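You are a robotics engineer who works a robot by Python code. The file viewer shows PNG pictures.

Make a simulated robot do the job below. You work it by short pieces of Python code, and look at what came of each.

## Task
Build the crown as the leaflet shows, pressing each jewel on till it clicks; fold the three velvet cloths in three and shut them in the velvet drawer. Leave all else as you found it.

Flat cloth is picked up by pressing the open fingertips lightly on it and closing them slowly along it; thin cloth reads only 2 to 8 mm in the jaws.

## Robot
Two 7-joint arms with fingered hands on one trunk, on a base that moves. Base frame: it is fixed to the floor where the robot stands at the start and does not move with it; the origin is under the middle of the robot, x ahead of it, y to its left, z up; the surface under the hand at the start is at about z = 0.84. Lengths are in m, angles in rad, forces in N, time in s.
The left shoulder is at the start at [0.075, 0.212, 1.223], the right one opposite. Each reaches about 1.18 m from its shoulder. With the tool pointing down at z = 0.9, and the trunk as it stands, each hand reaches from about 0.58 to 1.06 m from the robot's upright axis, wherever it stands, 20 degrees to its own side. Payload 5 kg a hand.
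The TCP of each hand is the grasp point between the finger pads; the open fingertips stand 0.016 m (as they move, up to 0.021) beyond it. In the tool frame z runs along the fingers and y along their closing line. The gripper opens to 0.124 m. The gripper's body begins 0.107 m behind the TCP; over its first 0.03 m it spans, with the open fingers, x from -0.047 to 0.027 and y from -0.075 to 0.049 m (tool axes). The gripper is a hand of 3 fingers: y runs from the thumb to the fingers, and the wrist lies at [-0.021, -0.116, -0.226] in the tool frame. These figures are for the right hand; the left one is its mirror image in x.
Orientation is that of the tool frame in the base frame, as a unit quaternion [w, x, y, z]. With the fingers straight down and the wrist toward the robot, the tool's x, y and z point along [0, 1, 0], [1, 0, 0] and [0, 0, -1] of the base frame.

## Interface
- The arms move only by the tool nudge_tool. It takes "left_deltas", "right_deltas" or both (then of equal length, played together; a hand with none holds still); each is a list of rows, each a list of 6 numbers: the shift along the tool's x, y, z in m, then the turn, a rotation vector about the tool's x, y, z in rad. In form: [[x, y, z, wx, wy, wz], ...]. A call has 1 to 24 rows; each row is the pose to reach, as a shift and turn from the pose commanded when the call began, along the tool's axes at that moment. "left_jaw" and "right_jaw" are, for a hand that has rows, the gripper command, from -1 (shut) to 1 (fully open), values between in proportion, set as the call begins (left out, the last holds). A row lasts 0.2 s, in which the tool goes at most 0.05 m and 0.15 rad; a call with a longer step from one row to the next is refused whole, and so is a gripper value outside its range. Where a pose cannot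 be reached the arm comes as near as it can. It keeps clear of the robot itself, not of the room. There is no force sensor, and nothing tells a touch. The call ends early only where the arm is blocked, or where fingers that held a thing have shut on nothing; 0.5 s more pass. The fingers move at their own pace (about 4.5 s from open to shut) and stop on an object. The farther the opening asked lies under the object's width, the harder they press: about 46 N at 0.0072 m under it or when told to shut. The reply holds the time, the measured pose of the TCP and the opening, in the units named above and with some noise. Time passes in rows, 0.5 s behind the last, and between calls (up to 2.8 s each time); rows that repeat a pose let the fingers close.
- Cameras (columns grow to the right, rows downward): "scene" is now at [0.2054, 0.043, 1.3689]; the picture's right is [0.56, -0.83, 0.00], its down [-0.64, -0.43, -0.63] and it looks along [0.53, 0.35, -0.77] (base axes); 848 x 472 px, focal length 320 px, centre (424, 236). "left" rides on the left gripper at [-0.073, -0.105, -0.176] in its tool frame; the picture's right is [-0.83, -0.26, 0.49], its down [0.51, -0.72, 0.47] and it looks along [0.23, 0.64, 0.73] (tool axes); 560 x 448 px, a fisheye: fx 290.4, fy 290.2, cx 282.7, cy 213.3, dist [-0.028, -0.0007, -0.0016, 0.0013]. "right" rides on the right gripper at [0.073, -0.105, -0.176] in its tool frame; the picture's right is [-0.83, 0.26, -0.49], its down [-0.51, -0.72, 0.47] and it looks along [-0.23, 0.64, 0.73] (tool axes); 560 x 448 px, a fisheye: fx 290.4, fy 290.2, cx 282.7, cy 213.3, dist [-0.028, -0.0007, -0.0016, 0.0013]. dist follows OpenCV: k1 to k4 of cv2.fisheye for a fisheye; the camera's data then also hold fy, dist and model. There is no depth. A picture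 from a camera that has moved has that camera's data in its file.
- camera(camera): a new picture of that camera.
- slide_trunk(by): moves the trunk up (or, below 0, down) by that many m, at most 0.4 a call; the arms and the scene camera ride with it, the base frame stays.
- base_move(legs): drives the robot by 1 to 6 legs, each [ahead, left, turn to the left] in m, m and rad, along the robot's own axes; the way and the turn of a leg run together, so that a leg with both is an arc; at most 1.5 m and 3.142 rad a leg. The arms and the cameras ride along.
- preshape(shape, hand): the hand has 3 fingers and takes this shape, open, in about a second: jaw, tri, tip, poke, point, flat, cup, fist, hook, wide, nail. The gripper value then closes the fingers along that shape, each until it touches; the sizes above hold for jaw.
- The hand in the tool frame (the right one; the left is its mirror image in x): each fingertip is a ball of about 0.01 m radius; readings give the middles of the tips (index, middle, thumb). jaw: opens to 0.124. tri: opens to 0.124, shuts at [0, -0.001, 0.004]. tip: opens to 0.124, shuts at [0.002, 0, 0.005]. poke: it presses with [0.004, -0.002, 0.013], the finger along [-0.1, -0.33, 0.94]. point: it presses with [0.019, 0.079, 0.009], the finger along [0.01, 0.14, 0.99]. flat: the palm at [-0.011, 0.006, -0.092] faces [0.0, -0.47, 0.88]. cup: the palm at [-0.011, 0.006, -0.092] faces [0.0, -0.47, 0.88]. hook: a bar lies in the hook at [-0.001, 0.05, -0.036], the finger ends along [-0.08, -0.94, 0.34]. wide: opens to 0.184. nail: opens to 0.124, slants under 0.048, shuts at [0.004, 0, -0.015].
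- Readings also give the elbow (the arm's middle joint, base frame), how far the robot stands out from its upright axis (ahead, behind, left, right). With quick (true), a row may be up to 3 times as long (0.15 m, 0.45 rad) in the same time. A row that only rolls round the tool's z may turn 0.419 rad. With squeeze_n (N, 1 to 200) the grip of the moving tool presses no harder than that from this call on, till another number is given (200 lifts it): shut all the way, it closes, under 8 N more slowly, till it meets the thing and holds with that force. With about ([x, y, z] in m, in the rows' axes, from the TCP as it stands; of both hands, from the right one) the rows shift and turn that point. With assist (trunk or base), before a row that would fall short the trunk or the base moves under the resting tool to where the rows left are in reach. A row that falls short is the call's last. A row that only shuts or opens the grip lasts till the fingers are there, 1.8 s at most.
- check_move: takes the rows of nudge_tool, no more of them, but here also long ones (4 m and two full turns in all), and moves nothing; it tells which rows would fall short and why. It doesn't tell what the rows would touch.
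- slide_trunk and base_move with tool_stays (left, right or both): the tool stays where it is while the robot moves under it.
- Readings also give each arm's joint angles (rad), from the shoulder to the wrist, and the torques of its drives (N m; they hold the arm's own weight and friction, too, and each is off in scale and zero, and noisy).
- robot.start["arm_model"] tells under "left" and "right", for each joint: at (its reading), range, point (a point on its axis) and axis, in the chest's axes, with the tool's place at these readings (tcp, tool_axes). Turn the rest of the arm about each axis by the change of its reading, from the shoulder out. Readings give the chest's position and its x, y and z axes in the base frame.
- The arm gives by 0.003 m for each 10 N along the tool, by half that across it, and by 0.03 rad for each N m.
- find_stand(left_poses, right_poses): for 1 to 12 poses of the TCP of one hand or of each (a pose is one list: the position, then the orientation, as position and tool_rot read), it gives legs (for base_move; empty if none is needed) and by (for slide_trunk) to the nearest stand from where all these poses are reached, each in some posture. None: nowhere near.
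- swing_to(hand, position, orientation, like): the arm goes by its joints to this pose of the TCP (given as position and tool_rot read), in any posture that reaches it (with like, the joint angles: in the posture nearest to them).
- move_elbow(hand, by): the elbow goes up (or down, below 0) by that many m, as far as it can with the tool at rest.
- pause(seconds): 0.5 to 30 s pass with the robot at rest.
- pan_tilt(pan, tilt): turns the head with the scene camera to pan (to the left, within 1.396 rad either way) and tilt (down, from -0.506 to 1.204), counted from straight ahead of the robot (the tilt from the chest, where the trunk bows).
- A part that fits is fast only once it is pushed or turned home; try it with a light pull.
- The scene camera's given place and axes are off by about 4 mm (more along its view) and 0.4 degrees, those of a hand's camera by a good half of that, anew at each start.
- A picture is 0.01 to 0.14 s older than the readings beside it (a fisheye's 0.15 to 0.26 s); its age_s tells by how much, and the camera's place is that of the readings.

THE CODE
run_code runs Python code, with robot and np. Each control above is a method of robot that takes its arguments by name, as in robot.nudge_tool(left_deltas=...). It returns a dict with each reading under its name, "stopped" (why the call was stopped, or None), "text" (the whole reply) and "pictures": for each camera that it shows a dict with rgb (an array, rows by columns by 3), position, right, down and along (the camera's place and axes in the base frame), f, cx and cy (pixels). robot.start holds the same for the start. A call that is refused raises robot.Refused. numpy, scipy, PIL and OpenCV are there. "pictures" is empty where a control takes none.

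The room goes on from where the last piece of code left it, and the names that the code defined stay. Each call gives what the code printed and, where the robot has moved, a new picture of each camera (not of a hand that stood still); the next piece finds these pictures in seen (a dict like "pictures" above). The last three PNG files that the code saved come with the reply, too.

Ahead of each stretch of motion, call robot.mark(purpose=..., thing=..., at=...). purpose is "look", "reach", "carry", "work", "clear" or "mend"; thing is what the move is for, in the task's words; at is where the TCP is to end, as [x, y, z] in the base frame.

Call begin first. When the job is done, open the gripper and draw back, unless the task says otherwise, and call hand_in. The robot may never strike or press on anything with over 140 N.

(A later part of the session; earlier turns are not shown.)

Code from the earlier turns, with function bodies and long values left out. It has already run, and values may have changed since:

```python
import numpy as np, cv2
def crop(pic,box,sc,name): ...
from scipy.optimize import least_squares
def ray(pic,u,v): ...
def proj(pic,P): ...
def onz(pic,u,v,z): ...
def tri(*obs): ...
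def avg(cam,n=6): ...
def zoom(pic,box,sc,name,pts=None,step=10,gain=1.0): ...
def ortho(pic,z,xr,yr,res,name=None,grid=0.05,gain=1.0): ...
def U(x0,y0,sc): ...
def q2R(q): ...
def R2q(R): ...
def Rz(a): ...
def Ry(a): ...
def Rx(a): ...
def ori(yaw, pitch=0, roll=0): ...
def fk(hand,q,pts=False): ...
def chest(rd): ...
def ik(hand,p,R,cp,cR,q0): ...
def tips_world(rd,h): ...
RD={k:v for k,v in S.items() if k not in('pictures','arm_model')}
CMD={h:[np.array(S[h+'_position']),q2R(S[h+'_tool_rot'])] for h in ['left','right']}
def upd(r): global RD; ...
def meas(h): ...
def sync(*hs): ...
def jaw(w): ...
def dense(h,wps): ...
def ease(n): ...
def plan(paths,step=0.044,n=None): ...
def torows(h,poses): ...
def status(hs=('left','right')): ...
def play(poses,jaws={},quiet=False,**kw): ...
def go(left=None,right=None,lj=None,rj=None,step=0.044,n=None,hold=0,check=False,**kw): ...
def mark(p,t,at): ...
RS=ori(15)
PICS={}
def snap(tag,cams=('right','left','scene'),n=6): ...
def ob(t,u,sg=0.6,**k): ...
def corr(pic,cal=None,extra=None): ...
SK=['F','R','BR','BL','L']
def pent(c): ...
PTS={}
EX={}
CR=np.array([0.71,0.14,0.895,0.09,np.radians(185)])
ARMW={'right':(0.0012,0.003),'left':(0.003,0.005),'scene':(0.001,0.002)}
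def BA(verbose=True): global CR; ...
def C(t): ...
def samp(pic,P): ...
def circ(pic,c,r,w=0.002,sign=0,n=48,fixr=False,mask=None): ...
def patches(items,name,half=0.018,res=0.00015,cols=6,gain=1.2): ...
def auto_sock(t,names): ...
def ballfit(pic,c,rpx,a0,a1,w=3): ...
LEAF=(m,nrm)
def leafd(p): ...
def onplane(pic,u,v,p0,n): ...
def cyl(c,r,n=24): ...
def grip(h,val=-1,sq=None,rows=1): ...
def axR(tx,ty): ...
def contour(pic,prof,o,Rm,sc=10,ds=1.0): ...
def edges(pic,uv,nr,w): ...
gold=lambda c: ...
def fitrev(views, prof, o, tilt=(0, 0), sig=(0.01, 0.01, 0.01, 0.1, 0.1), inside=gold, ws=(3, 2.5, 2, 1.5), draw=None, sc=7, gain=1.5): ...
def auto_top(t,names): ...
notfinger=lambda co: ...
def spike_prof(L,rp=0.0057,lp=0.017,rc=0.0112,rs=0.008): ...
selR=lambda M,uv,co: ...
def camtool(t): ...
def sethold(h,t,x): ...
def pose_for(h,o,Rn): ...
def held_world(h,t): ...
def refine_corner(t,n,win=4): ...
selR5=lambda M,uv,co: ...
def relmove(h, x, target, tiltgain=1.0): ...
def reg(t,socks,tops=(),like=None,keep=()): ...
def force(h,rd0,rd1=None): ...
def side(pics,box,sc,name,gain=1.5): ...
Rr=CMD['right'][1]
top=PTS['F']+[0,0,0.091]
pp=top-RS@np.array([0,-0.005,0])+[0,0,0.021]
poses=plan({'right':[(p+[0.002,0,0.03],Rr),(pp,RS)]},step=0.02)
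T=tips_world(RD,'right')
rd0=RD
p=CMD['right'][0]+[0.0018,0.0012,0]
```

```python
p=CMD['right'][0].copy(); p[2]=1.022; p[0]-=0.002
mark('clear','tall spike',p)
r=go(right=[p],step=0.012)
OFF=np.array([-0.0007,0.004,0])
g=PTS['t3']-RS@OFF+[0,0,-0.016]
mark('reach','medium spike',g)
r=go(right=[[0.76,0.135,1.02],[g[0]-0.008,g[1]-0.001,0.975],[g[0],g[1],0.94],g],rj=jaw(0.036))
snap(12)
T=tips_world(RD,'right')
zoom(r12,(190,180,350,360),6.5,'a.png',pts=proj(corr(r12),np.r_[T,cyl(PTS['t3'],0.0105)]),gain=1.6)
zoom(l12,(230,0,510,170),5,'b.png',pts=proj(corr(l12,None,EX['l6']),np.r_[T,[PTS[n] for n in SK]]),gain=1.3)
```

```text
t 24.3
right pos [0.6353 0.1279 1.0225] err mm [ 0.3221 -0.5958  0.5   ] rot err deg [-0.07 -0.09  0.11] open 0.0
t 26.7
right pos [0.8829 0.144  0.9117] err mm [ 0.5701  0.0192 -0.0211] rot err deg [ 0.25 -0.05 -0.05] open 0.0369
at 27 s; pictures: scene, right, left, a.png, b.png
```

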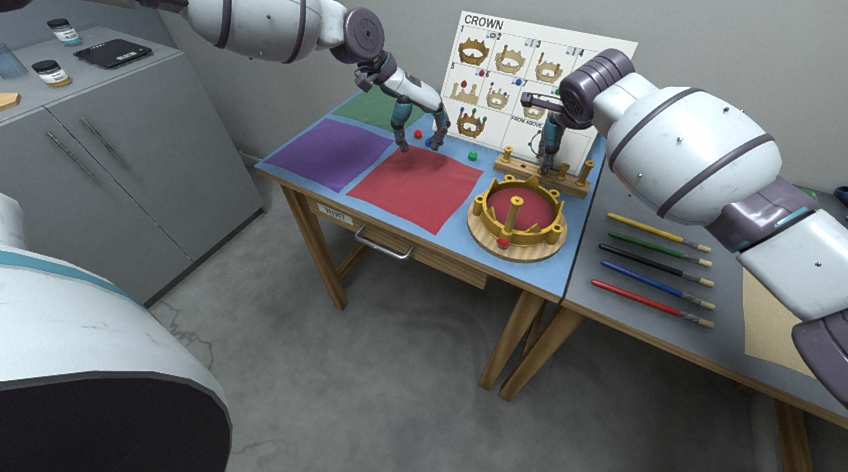

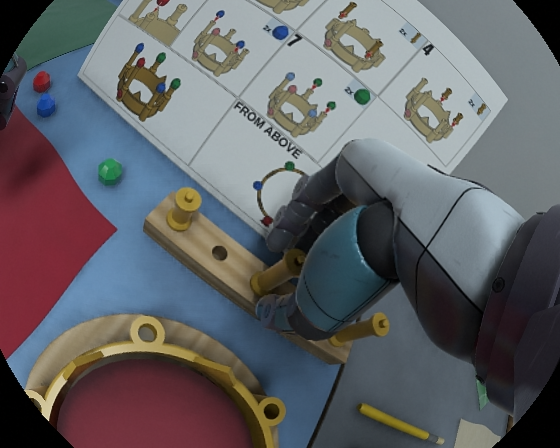

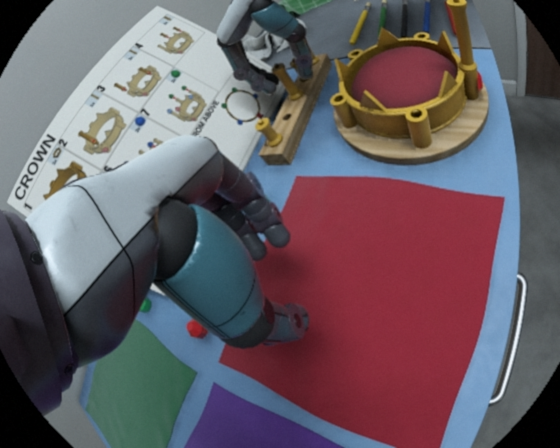

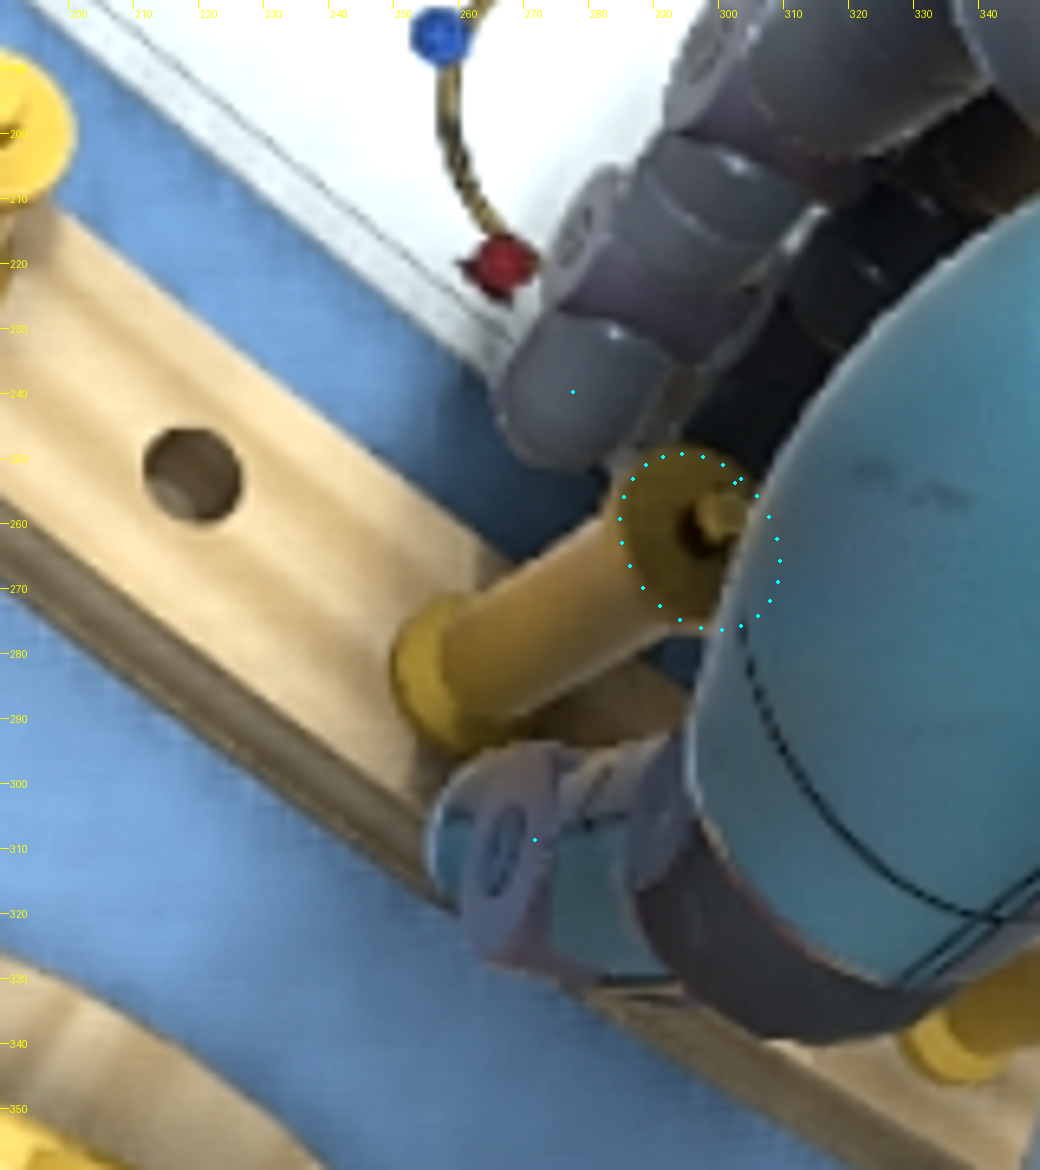

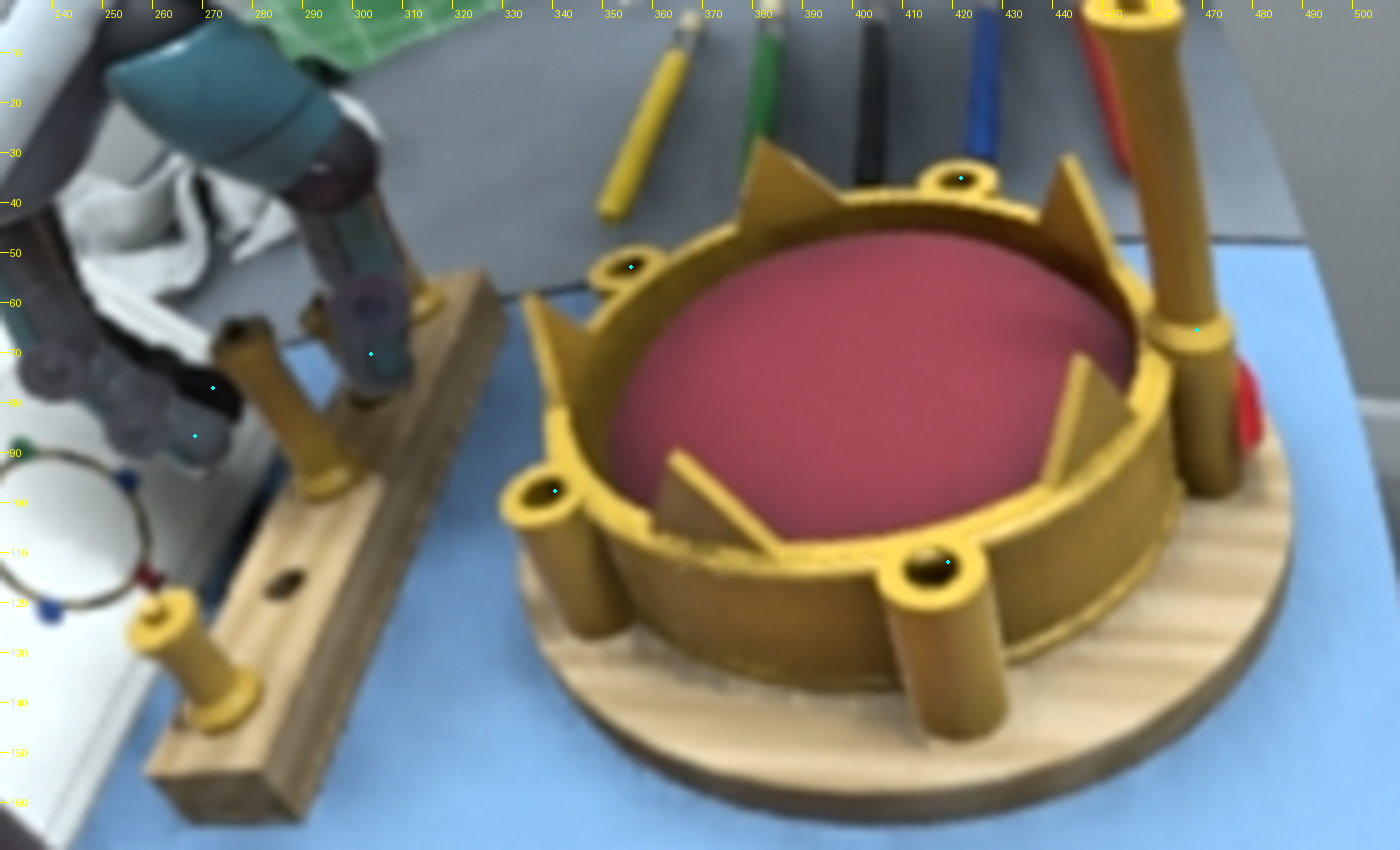

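```python
r=grip('right',-1,10)
snap(13,('right','left'))
side([r12,r13],(230,220,330,320),7,'a.png',1.8);side([l12,l13],(240,30,330,120),7,'b.png')
def track(ref,cur,uv,hw=9):
    a=cv2.cvtColor(ref['rgb'],cv2.COLOR_RGB2Lab).astype(np.float32);b=cv2.cvtColor(cur['rgb'],cv2.COLOR_RGB2Lab).astype(np.float32)
    x,y=int(round(uv[0])),int(round(uv[1])); T=a[y-hw:y+hw+1,x-hw:x+hw+1]; W=b[y-hw-5:y+hw+6,x-hw-5:x+hw+6]
    m=cv2.matchTemplate(W,T,cv2.TM_CCOEFF_NORMED); j,i=np.unravel_index(m.argmax(),m.shape)
    if min(i,j)<1 or max(i,j)>9: return None,0
    dx=.5*(m[j,i-1]-m[j,i+1])/(m[j,i-1]-2*m[j,i]+m[j,i+1]);dy=.5*(m[j-1,i]-m[j+1,i])/(m[j-1,i]-2*m[j,i]+m[j+1,i])
    return np.array(uv[:2])+[i-5+dx,j-5+dy],m.max()
STATIC={n:PTS[n].copy() for n in PTS if n not in SK}
for i in [1,3,4,5]:
    STATIC['h%d'%i]=np.r_[PTS['t%d'%i][:2],PTS['h2'][2]]
def solve(tags,obs,free=True,verbose=True):
    # obs: (tag,name,uv,sigma); refits the crown's place and these pictures' poses
    global CR
    e0=[EX.get(t,np.zeros(6)) for t in tags]
    def un(x):
        cr=CR.copy(); cr[[0,1,4]]+=x[:3]; P=dict(STATIC);P.update(pent(cr)); return cr,P,{t:x[3+6*i:9+6*i] for i,t in enumerate(tags)}
    def f(x):
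        cr,P,ex=un(x); pics={t:corr(PICS[t],None,ex[t]) for t in tags}
        return np.concatenate([(proj(pics[t],P[n])-uv)/s for t,n,uv,s in obs]+[(ex[t]-e)/np.repeat(ARMW[PICS[t]['cam']],3) for t,e in zip(tags,e0)]+[x[:3]/(np.array([.004,.004,.05]) if free else 1e-5)])
    s=least_squares(f,np.r_[np.zeros(3),np.concatenate(e0)],loss='soft_l1',x_scale=0.001)
    CR,P,ex=un(s.x);EX.update(ex);PTS.update(pent(CR))
    if verbose:
        print('crown moved',(s.x[:3]*[1e3,1e3,57.3]).round(2),'ex',{t:(ex[t]*1000).round(1).tolist() for t in tags})
        print('res',[(t,n,(s.fun[2*i:2*i+2]*sg).round(1).tolist()) for i,(t,n,uv,sg) in enumerate(obs) if np.abs(s.fun[2*i:2*i+2]*sg).max()>0.35])
def obs_circ(t,names,w=0.003):
    pic=C(t);out=[]
    for n in names:
        if n in SK: c,r_,e,E=circ(pic,PTS[n],0.006,w=w,sign=1)
        elif n[0]=='h': c,r_,e,E=circ(pic,STATIC[n],0.0068,w=w,sign=1)
        else: c,r_,e,E=circ(pic,STATIC[n],0.0105,fixr=True)
        if e<0.3 and len(E)>24 and (n[0]=='t' or 0.005<r_<0.0076): out.append((t,n,proj(pic,c),0.25 if n in SK else 0.35))
        else: print('skip',t,n,round(r_,4),round(e,2),len(E))
    return out
def obs_track(t,ref,names):
    out=[]
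    for n in names:
        uv,q=track(PICS[ref],PICS[t],proj(C(ref),STATIC[n]))
        if q>0.9: out.append((t,n,uv,0.3))
        else: print('skip',t,n,q)
    return out
LST=['c1','c2','c3','b6','g7','rk','dG1']
EX['l12']=EX['l6'].copy()
PTS['L']=PTS['L']+[0.003,0.002,0];PTS['BL']=PTS['BL']+[0.003,0,0]
o=obs_circ('r12',['BL','BR','h2','t1','t5'])+obs_circ('l12',['L','BL','BR','R'])+obs_track('l12','l1',LST)
solve(['r12','l12'],o)
print({n:PTS[n] for n in SK})
```

```text
t 28.8
right pos [0.8829 0.144  0.9119] err mm [0.5701 0.0192 0.1789] rot err deg [ 0.18 -0.14 -0.05] open 0.0061
[[0.0118, 0.0142, 0.0049], [-0.0114, 0.0062, 0.0038], [0.0007, -0.0146, 0.0029]]
skip l12 BR 0.0055 0.31 48
crown moved [ 2.12  1.04 -0.86] ex {'r12': [-0.4, -0.2, 0.2, -2.6, 2.5, 0.7], 'l12': [0.4, -2.1, -1.2, 1.8, 0.5, 4.7]}
res [('r12', 'h2', [-0.0, 0.4])]
{'F': array([0.6324, 0.1283, 0.8975]), 'R': array([0.6981, 0.051 , 0.8975]), 'BR': array([0.792 , 0.0896, 0.8975]), 'BL': array([0.7843, 0.1909, 0.8975]), 'L': array([0.6856, 0.2148, 0.8975])}
at 29 s; pictures: scene, right, a.png, b.png
```

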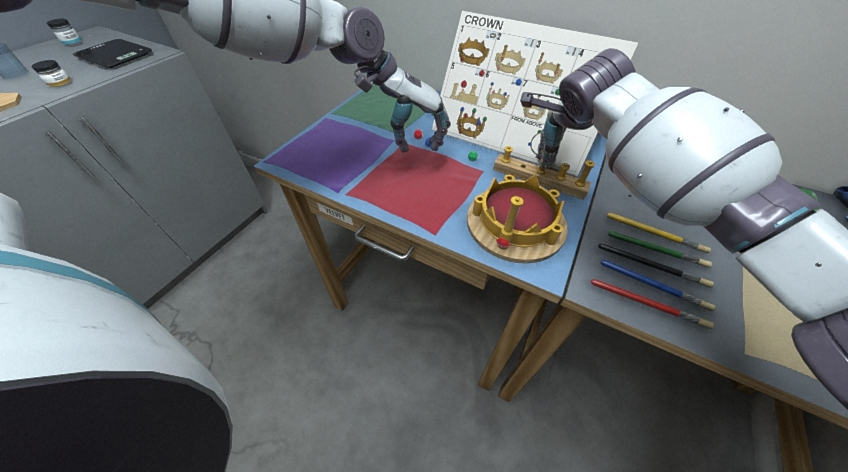

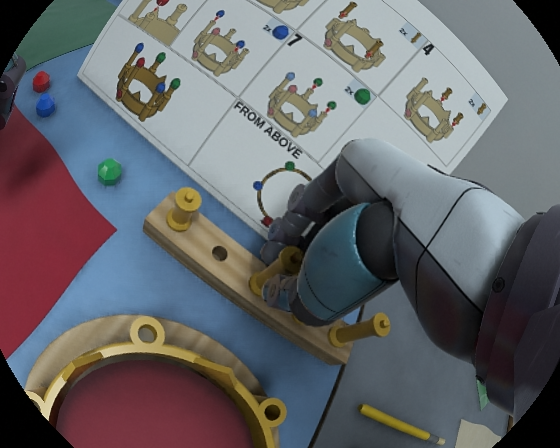

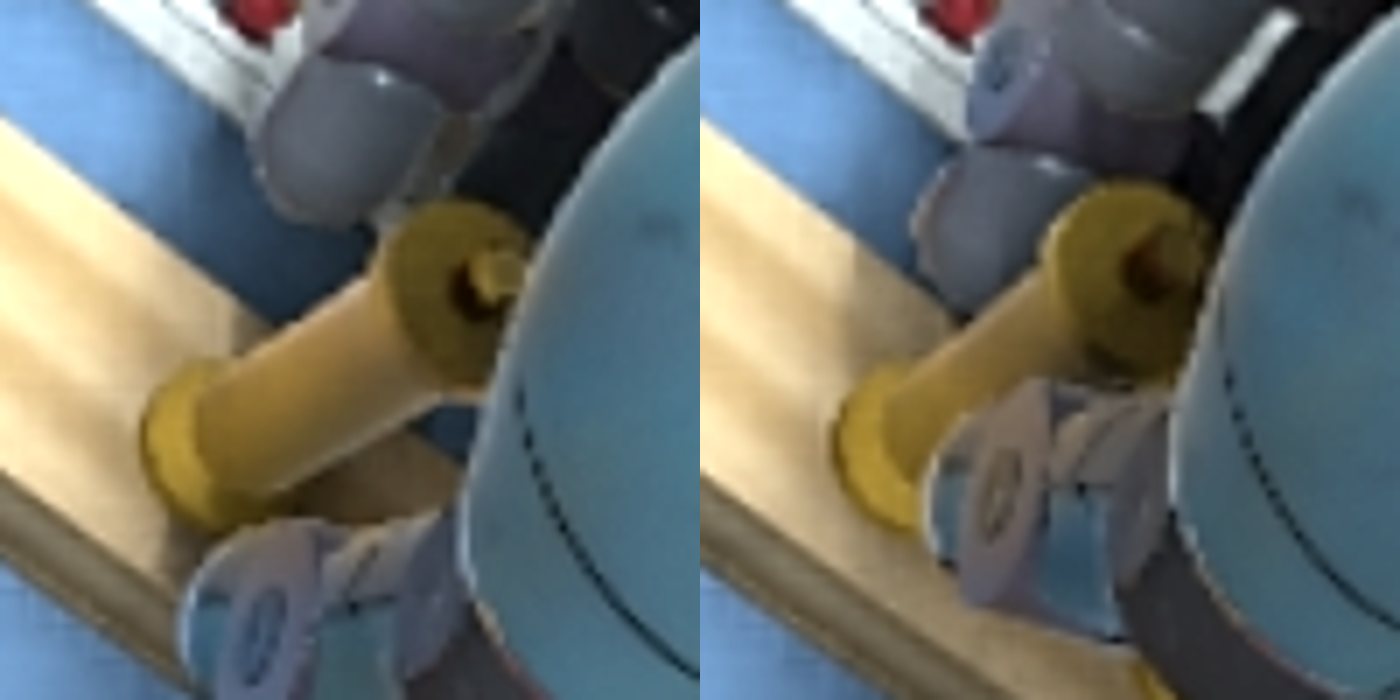

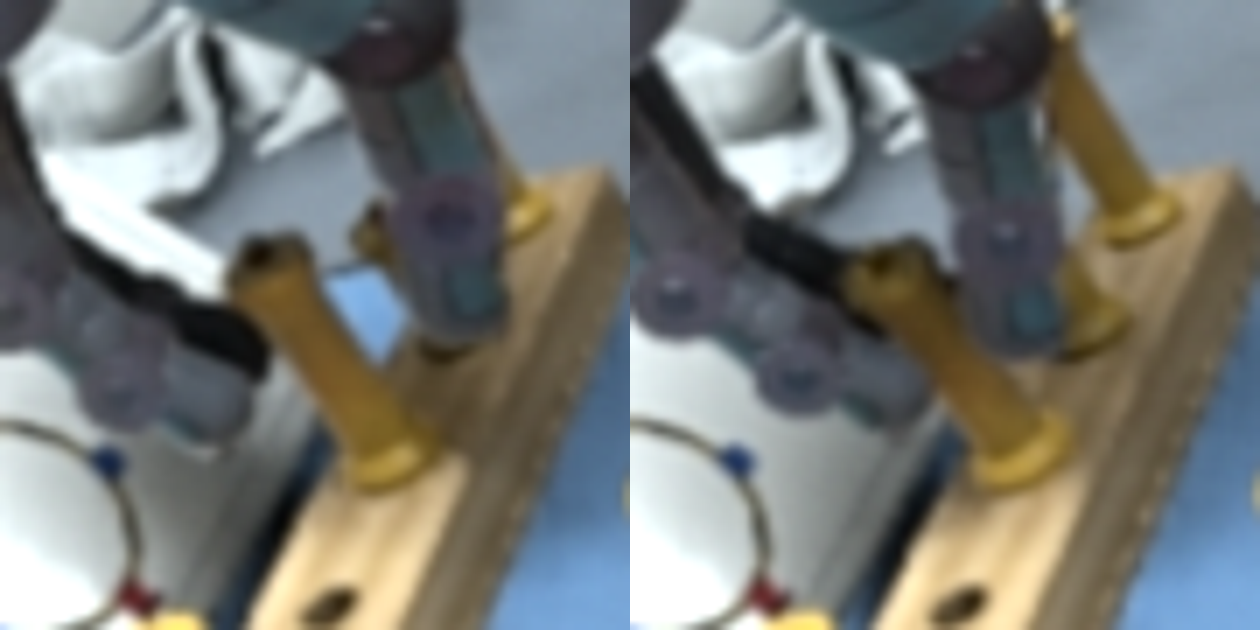

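```python
EX['r13']=EX['r12'].copy();EX['l13']=EX['l12'].copy()
solve(['r13','l13'],obs_circ('r13',['BL','BR','h2','t1','t5'])+obs_circ('l13',['L','BL','R'])+obs_track('l13','l1',LST),free=False)
Lm=0.0615
x=fitrev([(C('r13'),lambda M,uv,co:(uv[:,0]<258)|((uv[:,1]<278-0.7*(uv[:,0]-262))&(uv[:,0]<290))|((uv[:,1]<255)&(uv[:,0]<303))),(C('l13'),lambda M,uv,co:(M[:,2]<0.025)|(M[:,2]>0.055))],spike_prof(Lm)[3:],STATIC['h3']+[0,0,0.001],tilt=(-0.05,0.02),sig=(.001,.001,.001,.05,.05),draw='b.png')
sethold('right','r13',x)
P1=pose_for('right',PTS['L']+[0,0,0.025],RS)
mark('carry','medium spike',P1[0])
p=CMD['right'][0]
poses=plan({'right':[p+[0,0,0.025],p+[-0.006,0.001,0.065],(p+[-0.05,0.018,0.093],P1[1]),(P1[0]+[0.05,-0.017,0.036],P1[1]),(P1[0]+[0.004,-0.001,0.018],P1[1]),P1]},step=0.03)
print(np.array([q[0] for q in poses['right']]))
```

```text
crown moved [-0. -0. -0.] ex {'r13': [0.2, 0.2, -1.1, -2.9, 2.8, 0.1], 'l13': [0.3, -2.1, -1.3, 1.3, 0.9, 4.8]}
res []
fit o [0.8859 0.1457 0.868 ] tilt deg [-3.21 -1.96] sd mm/deg [0.24 0.14 0.34 0.17 0.29] n [66, 46] med 0.30646921989563386
held (array([0.0011, 0.0037, 0.0426]), array([ 0.0634, -0.0188, -0.9978]))
[[0.8823 0.144  0.9273]
 [0.8813 0.1441 0.9526]
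 [0.8748 0.1454 0.9799]
 [0.8547 0.1532 0.9977]
 [0.8295 0.163  1.0047]
 [0.8027 0.1718 1.0044]
 [0.7757 0.1801 1.0035]
 [0.7488 0.1885 1.002 ]
 [0.7221 0.1974 0.9993]
 [0.6969 0.2064 0.9907]
 [0.685  0.2101 0.9747]
 [0.6838 0.2104 0.965 ]]
at 29 s; pictures: b.png
```

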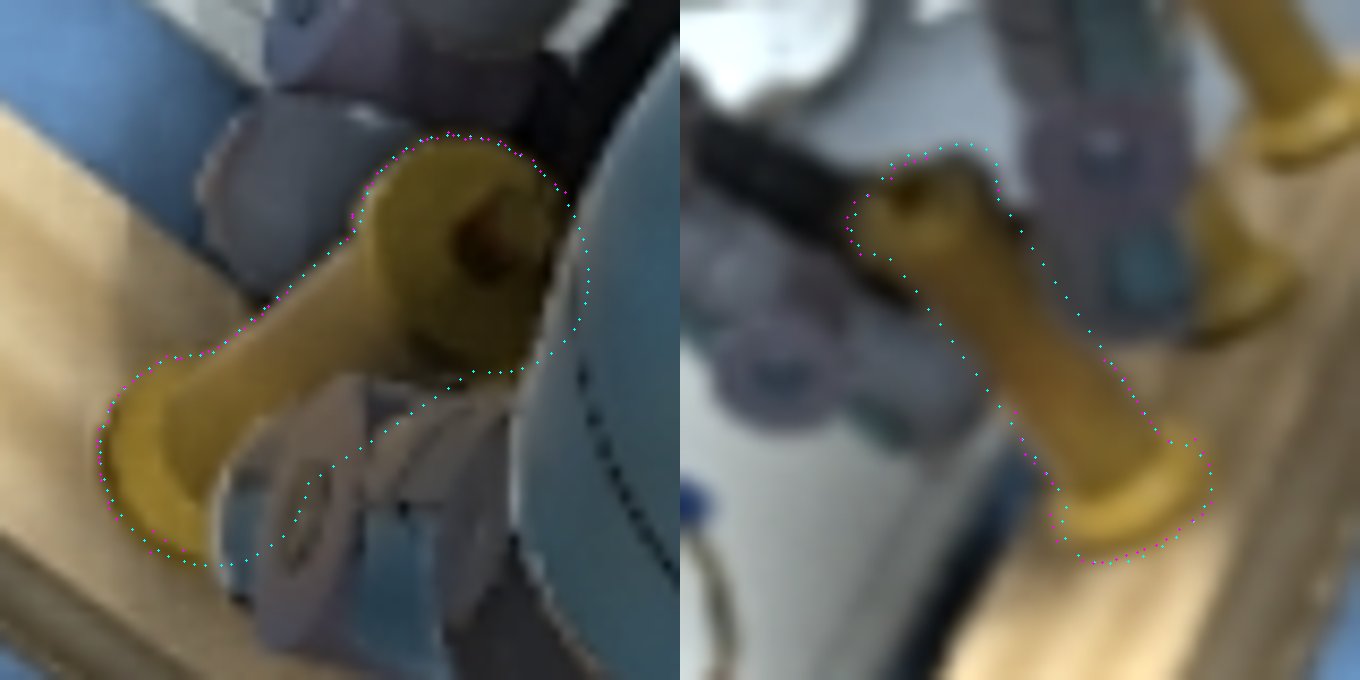

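```python
poses['right']=[(p+[0,0,0.006],RS)]+poses['right']
r=play(poses)
snap(14,('right','left'))
EX['l14']=EX['l13'].copy()
solve(['r14','l14'],obs_circ('r14',['BL','h2','t1'])+obs_circ('l14',['BL','BR','R'])+obs_track('l14','l1',LST),free=False)
o,tl=held_world('right','r14');print('pred',o-PTS['L'],np.degrees(tl))
selM=lambda M,uv,co:((uv[:,0]<259)&(M[:,2]>-0.001))|((uv[:,1]<280-0.7*(uv[:,0]-262))&(uv[:,0]<290)&(uv[:,0]>258))|((uv[:,1]<255)&(uv[:,0]<303))
x=fitrev([(C('r14'),selM),(C('l14'),lambda M,uv,co:(M[:,2]<0.028))],spike_prof(Lm,rp=0.0055),o,tilt=tl,sig=(.003,.003,.001,.05,.05),ws=(4,3,2,1.5),draw='b.png')
tip=x[:3]+axR(*x[3:])@[0,0,-0.017];print('origin',x[:3]-PTS['L'],'tip',tip-PTS['L'],RD['right_fingertips'])
zoom(r14,(220,230,320,325),8,'a.png',pts=proj(C('r14'),cyl(PTS['L'],0.0063)),gain=1.7)
zoom(l14,(370,30,460,130),8,'c.png',pts=proj(C('l14'),cyl(PTS['L'],0.0063)),gain=1.4)
```

```text
t 31.8
right pos [0.6835 0.2098 0.9651] err mm [-0.2503 -0.5942  0.1455] rot err deg [-0.16  0.14  0.05] open 0.0068
skip r14 h2 0.007 0.48 24
skip r14 t1 0.0105 0.31 17
skip l14 BR 0.0054 0.21 19
skip l14 R 0.0063 0.22 22
crown moved [0. 0. 0.] ex {'r14': [0.2, -1.1, 0.3, -1.6, -0.7, -1.1], 'l14': [-0.0, -1.9, -1.3, 1.7, 0.5, 5.4]}
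res []
pred [-0.0001 -0.0023  0.0256] [-0.2459  0.0989]
fit o [0.686  0.2117 0.9216] tilt deg [-1.25  0.91] sd mm/deg [0.16 0.24 0.29 0.23 0.25] n [42, 60] med 0.38132521597239044
origin [ 0.0004 -0.0031  0.0241] tip [ 0.0001 -0.0035  0.0071] [[0.0128, 0.014, 0.0048], [-0.0128, 0.0063, 0.0034], [0.0007, -0.0146, 0.0029]]
at 32 s; pictures: scene, right, b.png, a.png, c.png
```

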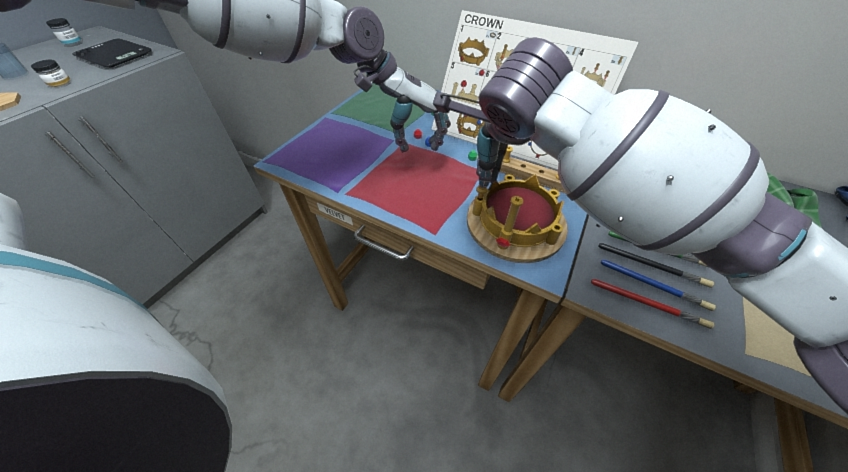

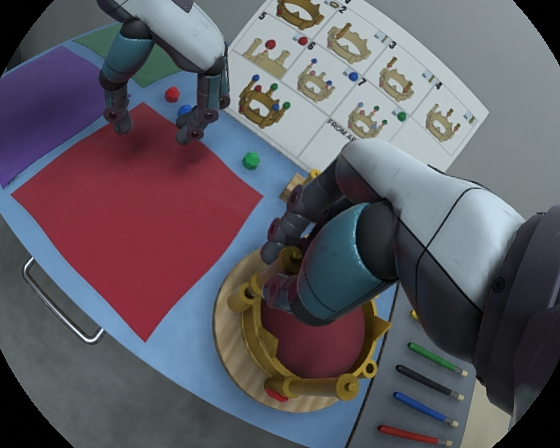

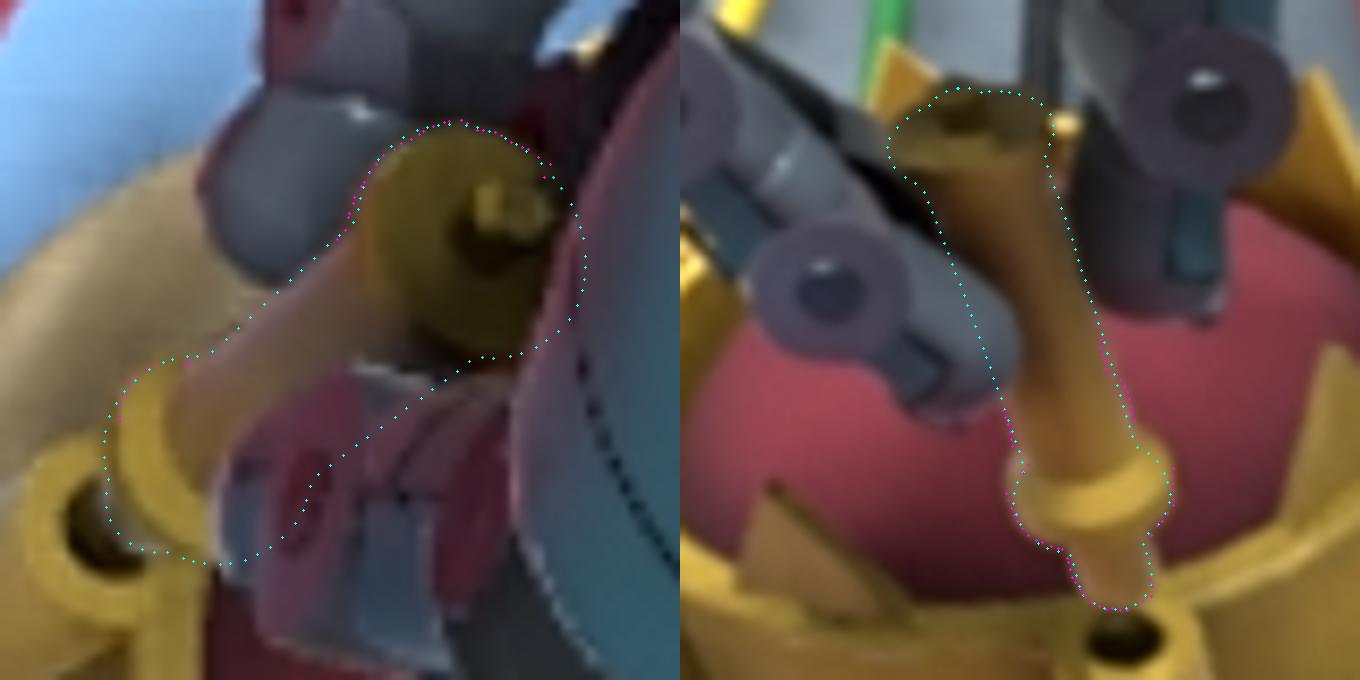

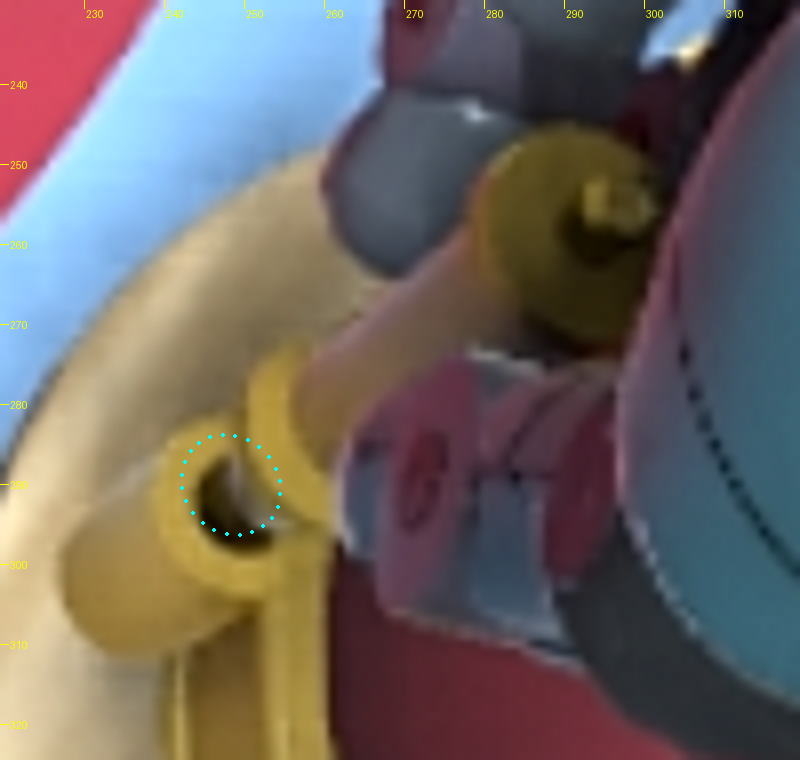

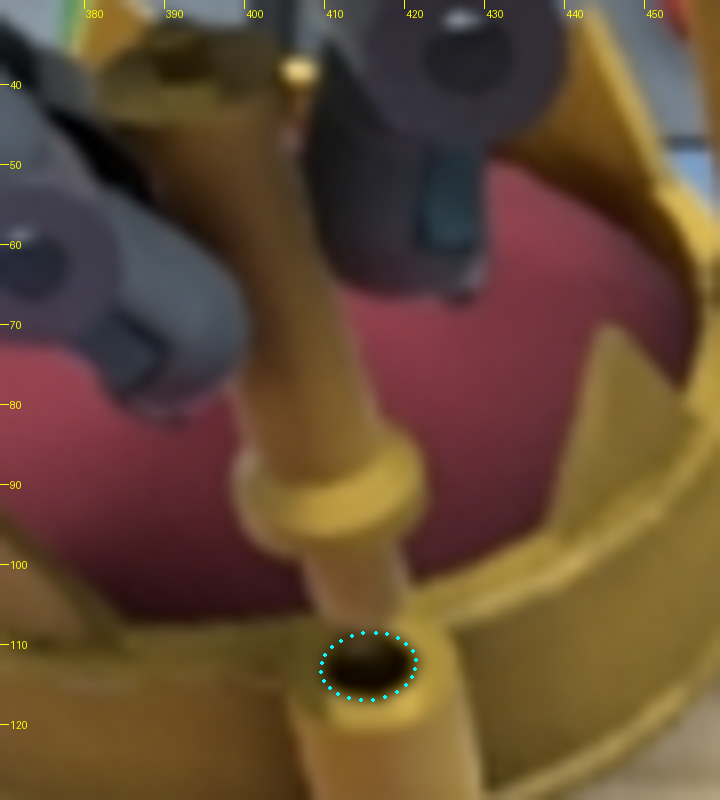

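```python
def rect(pic,p0,e1,e2,n,res):
    a=(np.arange(2*n+1)-n)*res; P=p0+a[None,:,None]*e1+a[:,None,None]*e2; uv=proj(pic,P).astype(np.float32)
    if uv.min()<1 or uv[...,0].max()>pic['rgb'].shape[1]-2 or uv[...,1].max()>pic['rgb'].shape[0]-2: return None
    return cv2.cvtColor(cv2.remap(pic['rgb'],uv[...,0],uv[...,1],cv2.INTER_CUBIC),cv2.COLOR_RGB2Lab).astype(np.float32)
def obs_plane(t,refs,names,half=0.014,srch=0.008,res=0.0005,qmin=0.9):
    out=[];pic=C(t)
    for n in names:
        p0=STATIC[n]
        if n in LEAFN: e1=np.cross([0,0,1],LEAF[1]);e1/=np.linalg.norm(e1);e2=np.cross(LEAF[1],e1)
        else: e1,e2=np.array([1.,0,0]),np.array([0,1.,0])
        best=(0,None)
        for ref in refs:
            k=int(srch/res);T=rect(C(ref),p0,e1,e2,int(half/res),res);W=rect(pic,p0,e1,e2,int(half/res)+k,res)
            if T is None or W is None: continue
            m=cv2.matchTemplate(W,T,cv2.TM_CCOEFF_NORMED); j,i=np.unravel_index(m.argmax(),m.shape)
            if min(i,j)<1 or max(i,j)>2*k-1: continue
            dx=.5*(m[j,i-1]-m[j,i+1])/(m[j,i-1]-2*m[j,i]+m[j,i+1]);dy=.5*(m[j-1,i]-m[j+1,i])/(m[j-1,i]-2*m[j,i]+m[j+1,i])
            if m.max()>best[0]: best=(m.max(),proj(pic,p0+(i-k+dx)*res*e1+(j-k+dy)*res*e2))
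        if best[0]>qmin: out.append((t,n,best[1],0.5))
    print(t,'tracked',[o[1] for o in out]); return out
LEAFN=['b6','g7','r5','dBl','dBr','dG1','dG2']
RST=['c1','c2','c3','b6','g7','r5','dBl','dG1','rk']
def arc(t,n,a0,a1,sg=0.3):
    pic=C(t);c,r_,e,E=circ(pic,PTS[n],0.0062,w=0.003,sign=1,fixr=True,mask=lambda a:((a-a0)%360)<(a1-a0)); print('arc',t,n,((c-PTS[n])*1000).round(1),round(e,2),len(E)); return [(t,n,proj(pic,c),sg)]
EX['r14']=np.zeros(6)
solve(['r14','l14'],obs_plane('r14',['r5','r6'],RST)+obs_circ('r14',['R'])+arc('r14','L',80,270)+obs_circ('l14',['BL','L'])+obs_track('l14','l1',LST),free=True)
o,tl=held_world('right','r14');print('pred',o-PTS['L'],np.degrees(tl))
x=fitrev([(C('r14'),selM),(C('l14'),lambda M,uv,co:(M[:,2]<0.028))],spike_prof(Lm,rp=0.0055),o,tilt=tl,sig=(.003,.003,.001,.05,.05),ws=(4,3,2,1.5),draw='b.png')
tip=x[:3]+axR(*x[3:])@[0,0,-0.017];print('origin',x[:3]-PTS['L'],'tip',tip-PTS['L'])
zoom(r14,(220,230,320,325),8,'a.png',pts=proj(C('r14'),cyl(PTS['L'],0.0063)),gain=1.7)
```

```text
r14 tracked ['c1', 'c2', 'b6', 'g7', 'r5', 'rk']
arc r14 L [-1.5 -1.1  0. ] 0.17 25
crown moved [ 0.37 -0.19  0.15] ex {'r14': [-0.4, 0.7, 3.5, 0.7, -2.4, 0.6], 'l14': [0.3, -1.8, -1.1, 1.3, 1.3, 5.1]}
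res [('r14', 'c2', [0.0, 0.4]), ('r14', 'r5', [0.4, -0.1]), ('r14', 'L', [-0.5, -0.0])]
pred [-0.0004  0.0005  0.0289] [-0.117  -0.0005]
fit o [0.6851 0.214  0.924 ] tilt deg [-1.14  2.33] sd mm/deg [0.14 0.23 0.27 0.24 0.27] n [49, 71] med 0.46295265267925184
origin [-0.0006 -0.0005  0.0265] tip [-0.0013 -0.0008  0.0095]
at 32 s; pictures: b.png, a.png
```

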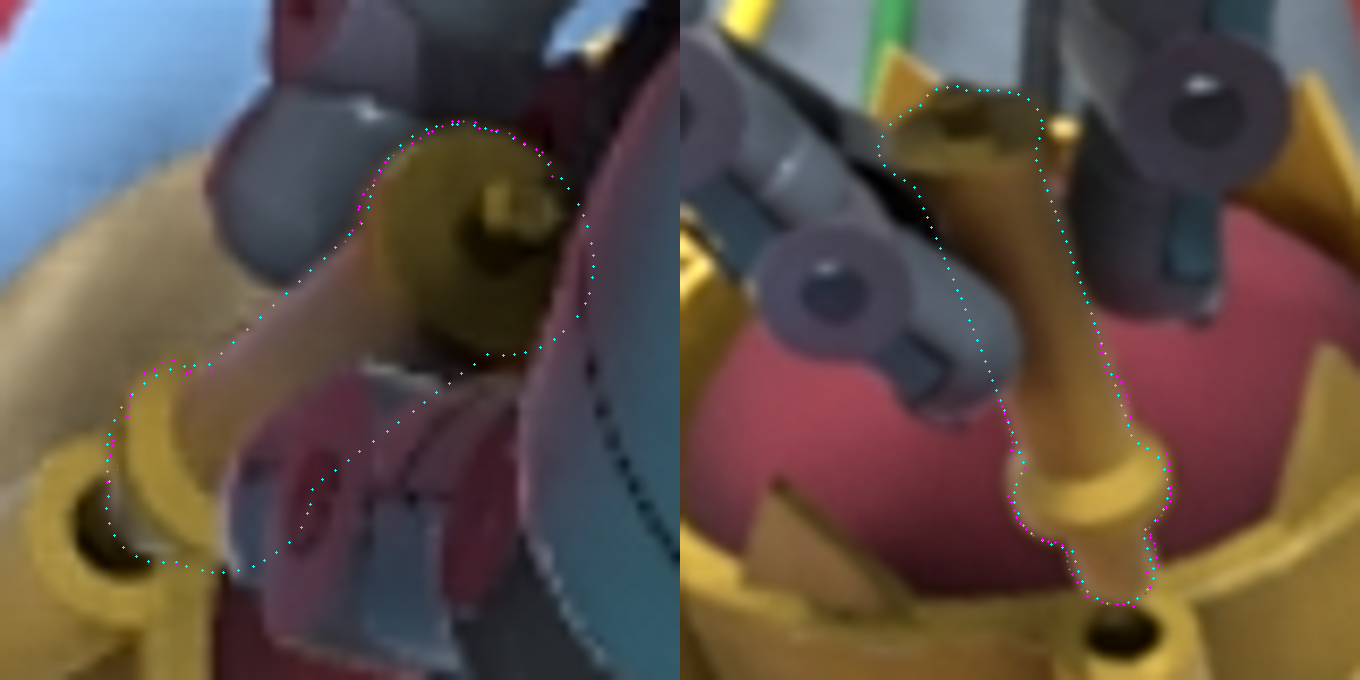

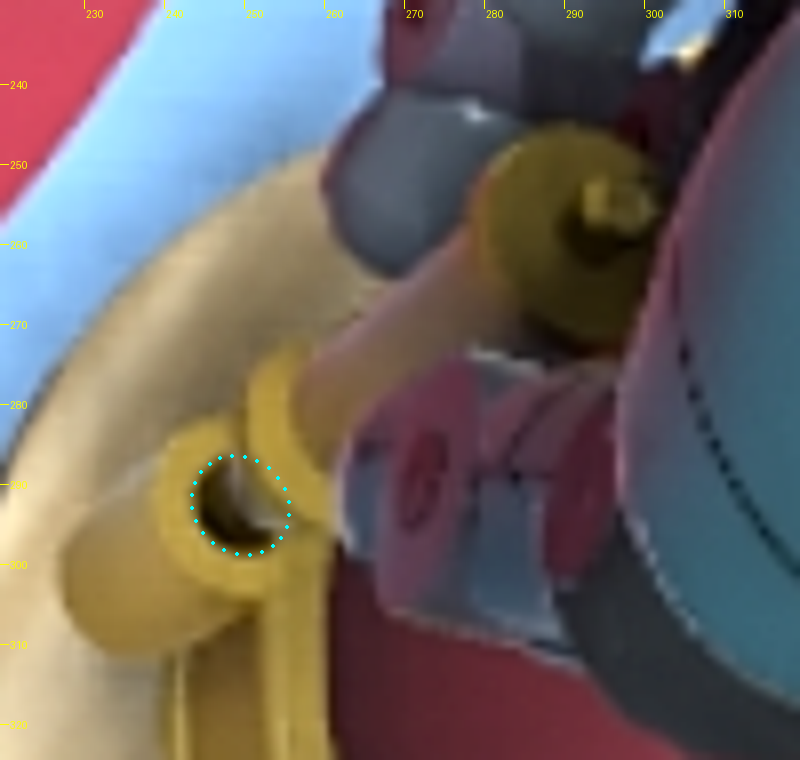

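```python
def spike_prof(L,rp=0.0055,lp=0.017,rc=0.0114,rs=0.008):
    return np.array([(-lp,rp-0.001),(-lp+0.0015,rp),(-1e-5,rp),(0,rc),(0.003,rc),(0.006,rs),(L-0.005,rs),(L-0.001,0.0105),(L,0.0105),(L+1e-5,0.003),(L+0.005,0.003)])
def arco(t,n,a0,a1,sg=0.3):
    pic=C(t);m=lambda a:((a-a0)%360)<(a1-a0)
    c,r_,e,E=circ(pic,PTS[n],0.0062,w=0.003,sign=1,fixr=True,mask=m)
    c2,r2_,e2,E2=circ(pic,c,0.0116,w=0.0015,fixr=True,mask=m)
    print('arc',t,n,((c-PTS[n])*1000).round(1),((c2-PTS[n])*1000).round(1),round(e,2),round(e2,2),len(E)); return [(t,n,proj(pic,c),sg)]
EX['r14']=np.zeros(6)
ob_=[(t,n,uv,1.2) for t,n,uv,s in obs_plane('r14',['r5','r6'],RST)]
solve(['r14','l14'],ob_+obs_circ('r14',['R'])+arco('r14','L',80,270,0.15)+[(t,n,uv,0.15) for t,n,uv,s in obs_circ('l14',['L'])]+obs_circ('l14',['BL'])+obs_track('l14','l1',LST),free=True)
o,tl=held_world('right','r14');print('pred',o-PTS['L'],np.degrees(tl))
anyc=lambda c:c[:,0]>c[:,2]
x=fitrev([(C('r14'),selM),(C('l14'),lambda M,uv,co:(M[:,2]<0.03)|((M[:,2]>0.055)&(uv[:,0]>398)))],spike_prof(Lm),o,tilt=tl,sig=(.003,.003,.003,.05,.05),ws=(3,2,2,1.5),inside=anyc,draw='b.png')
tip=x[:3]+axR(*x[3:])@[0,0,-0.017];print('origin',x[:3]-PTS['L'],'tip',tip-PTS['L'])
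```

```text
r14 tracked ['c1', 'c2', 'b6', 'g7', 'r5', 'rk']
arc r14 L [-1.6 -0.8  0. ] [-1.5 -0.7  0. ] 0.16 0.07 25
crown moved [-0.08  0.05 -0.03] ex {'r14': [-0.5, 1.4, 3.6, -0.6, -1.7, 0.6], 'l14': [0.5, -1.7, -1.1, 1.1, 1.7, 4.8]}
res [('r14', 'c1', [0.5, -0.2]), ('r14', 'c2', [0.5, 0.4]), ('r14', 'b6', [0.7, -0.1]), ('r14', 'r5', [0.8, -0.1])]
pred [-0.0006  0.0008  0.029 ] [-0.1883  0.0424]
fit o [0.6852 0.2147 0.9249] tilt deg [-1.07  1.17] sd mm/deg [0.12 0.14 0.18 0.18 0.2 ] n [63, 82] med 0.3570626561936122
origin [-0.0005  0.0001  0.0274] tip [-0.0009 -0.0002  0.0104]
at 32 s; pictures: b.png
```

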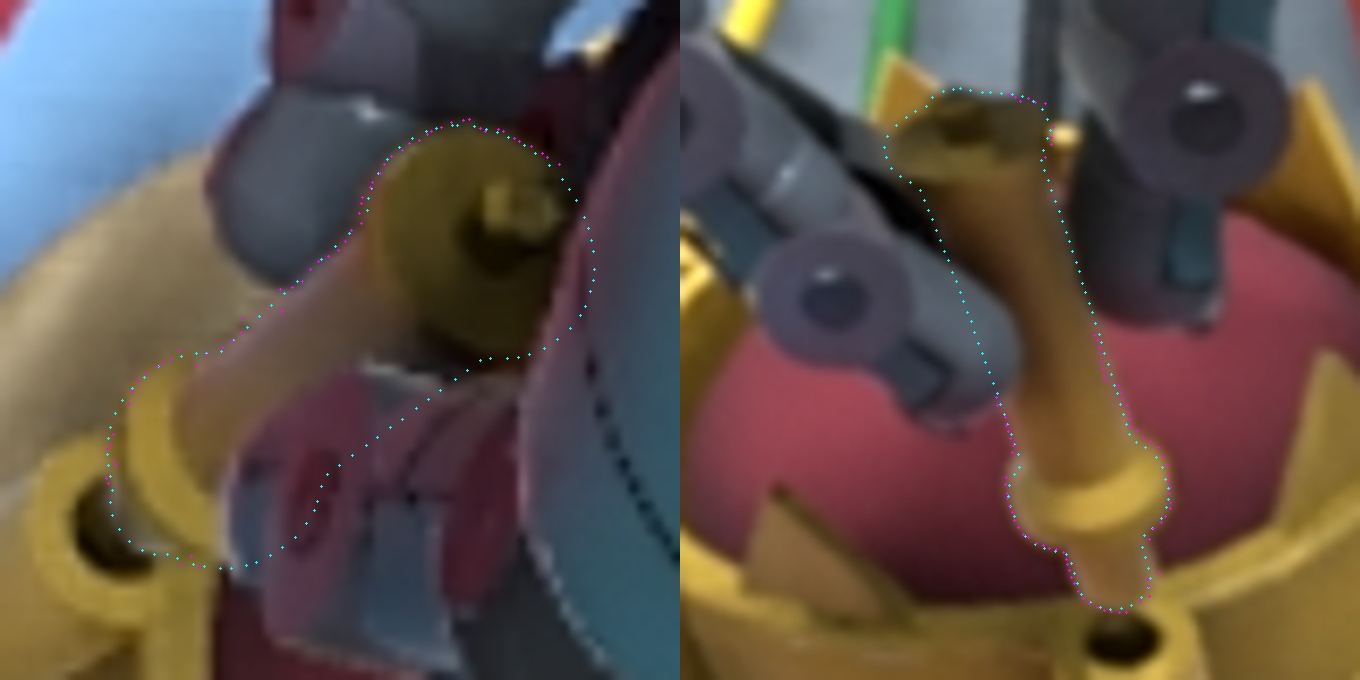

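```python
def insert(h,x,n,thing,over=0.0035):
    Pa=relmove(h,x,PTS[n]+[0,0,0.0205]); Pb=(Pa[0]-[0,0,0.0205+over],Pa[1])
    mark('work',thing,Pb[0]); rd0=RD
    ps=[Pa]+[(Pa[0]+(Pb[0]-Pa[0])*a,Pa[1]) for a in (0.1,0.3,0.55,0.8,1.0)]
    r=play({h:ps}); force(h,rd0); print(RD[h+'_fingertips']); return r
r=insert('right',x,'L','medium spike')
snap(15,('right','left'))
side([r14,r15],(220,230,320,325),7,'a.png',1.7);side([l14,l15],(370,30,460,140),7,'b.png',1.4)
```

```text
t 33.4
right pos [0.6833 0.2098 0.9365] err mm [-0.1526  0.2897  2.6221] rot err deg [ 0.27 -0.12 -0.01] open 0.0065
push force on the world ~ [-0.9  0.1 -5.8] dtau [-3.42  0.38 -3.93 -0.1   0.52 -0.5  -0.01]
[[0.0128, 0.014, 0.0048], [-0.0127, 0.0057, 0.0039], [0.0007, -0.0146, 0.0037]]
at 33 s; pictures: scene, right, a.png, b.png
```

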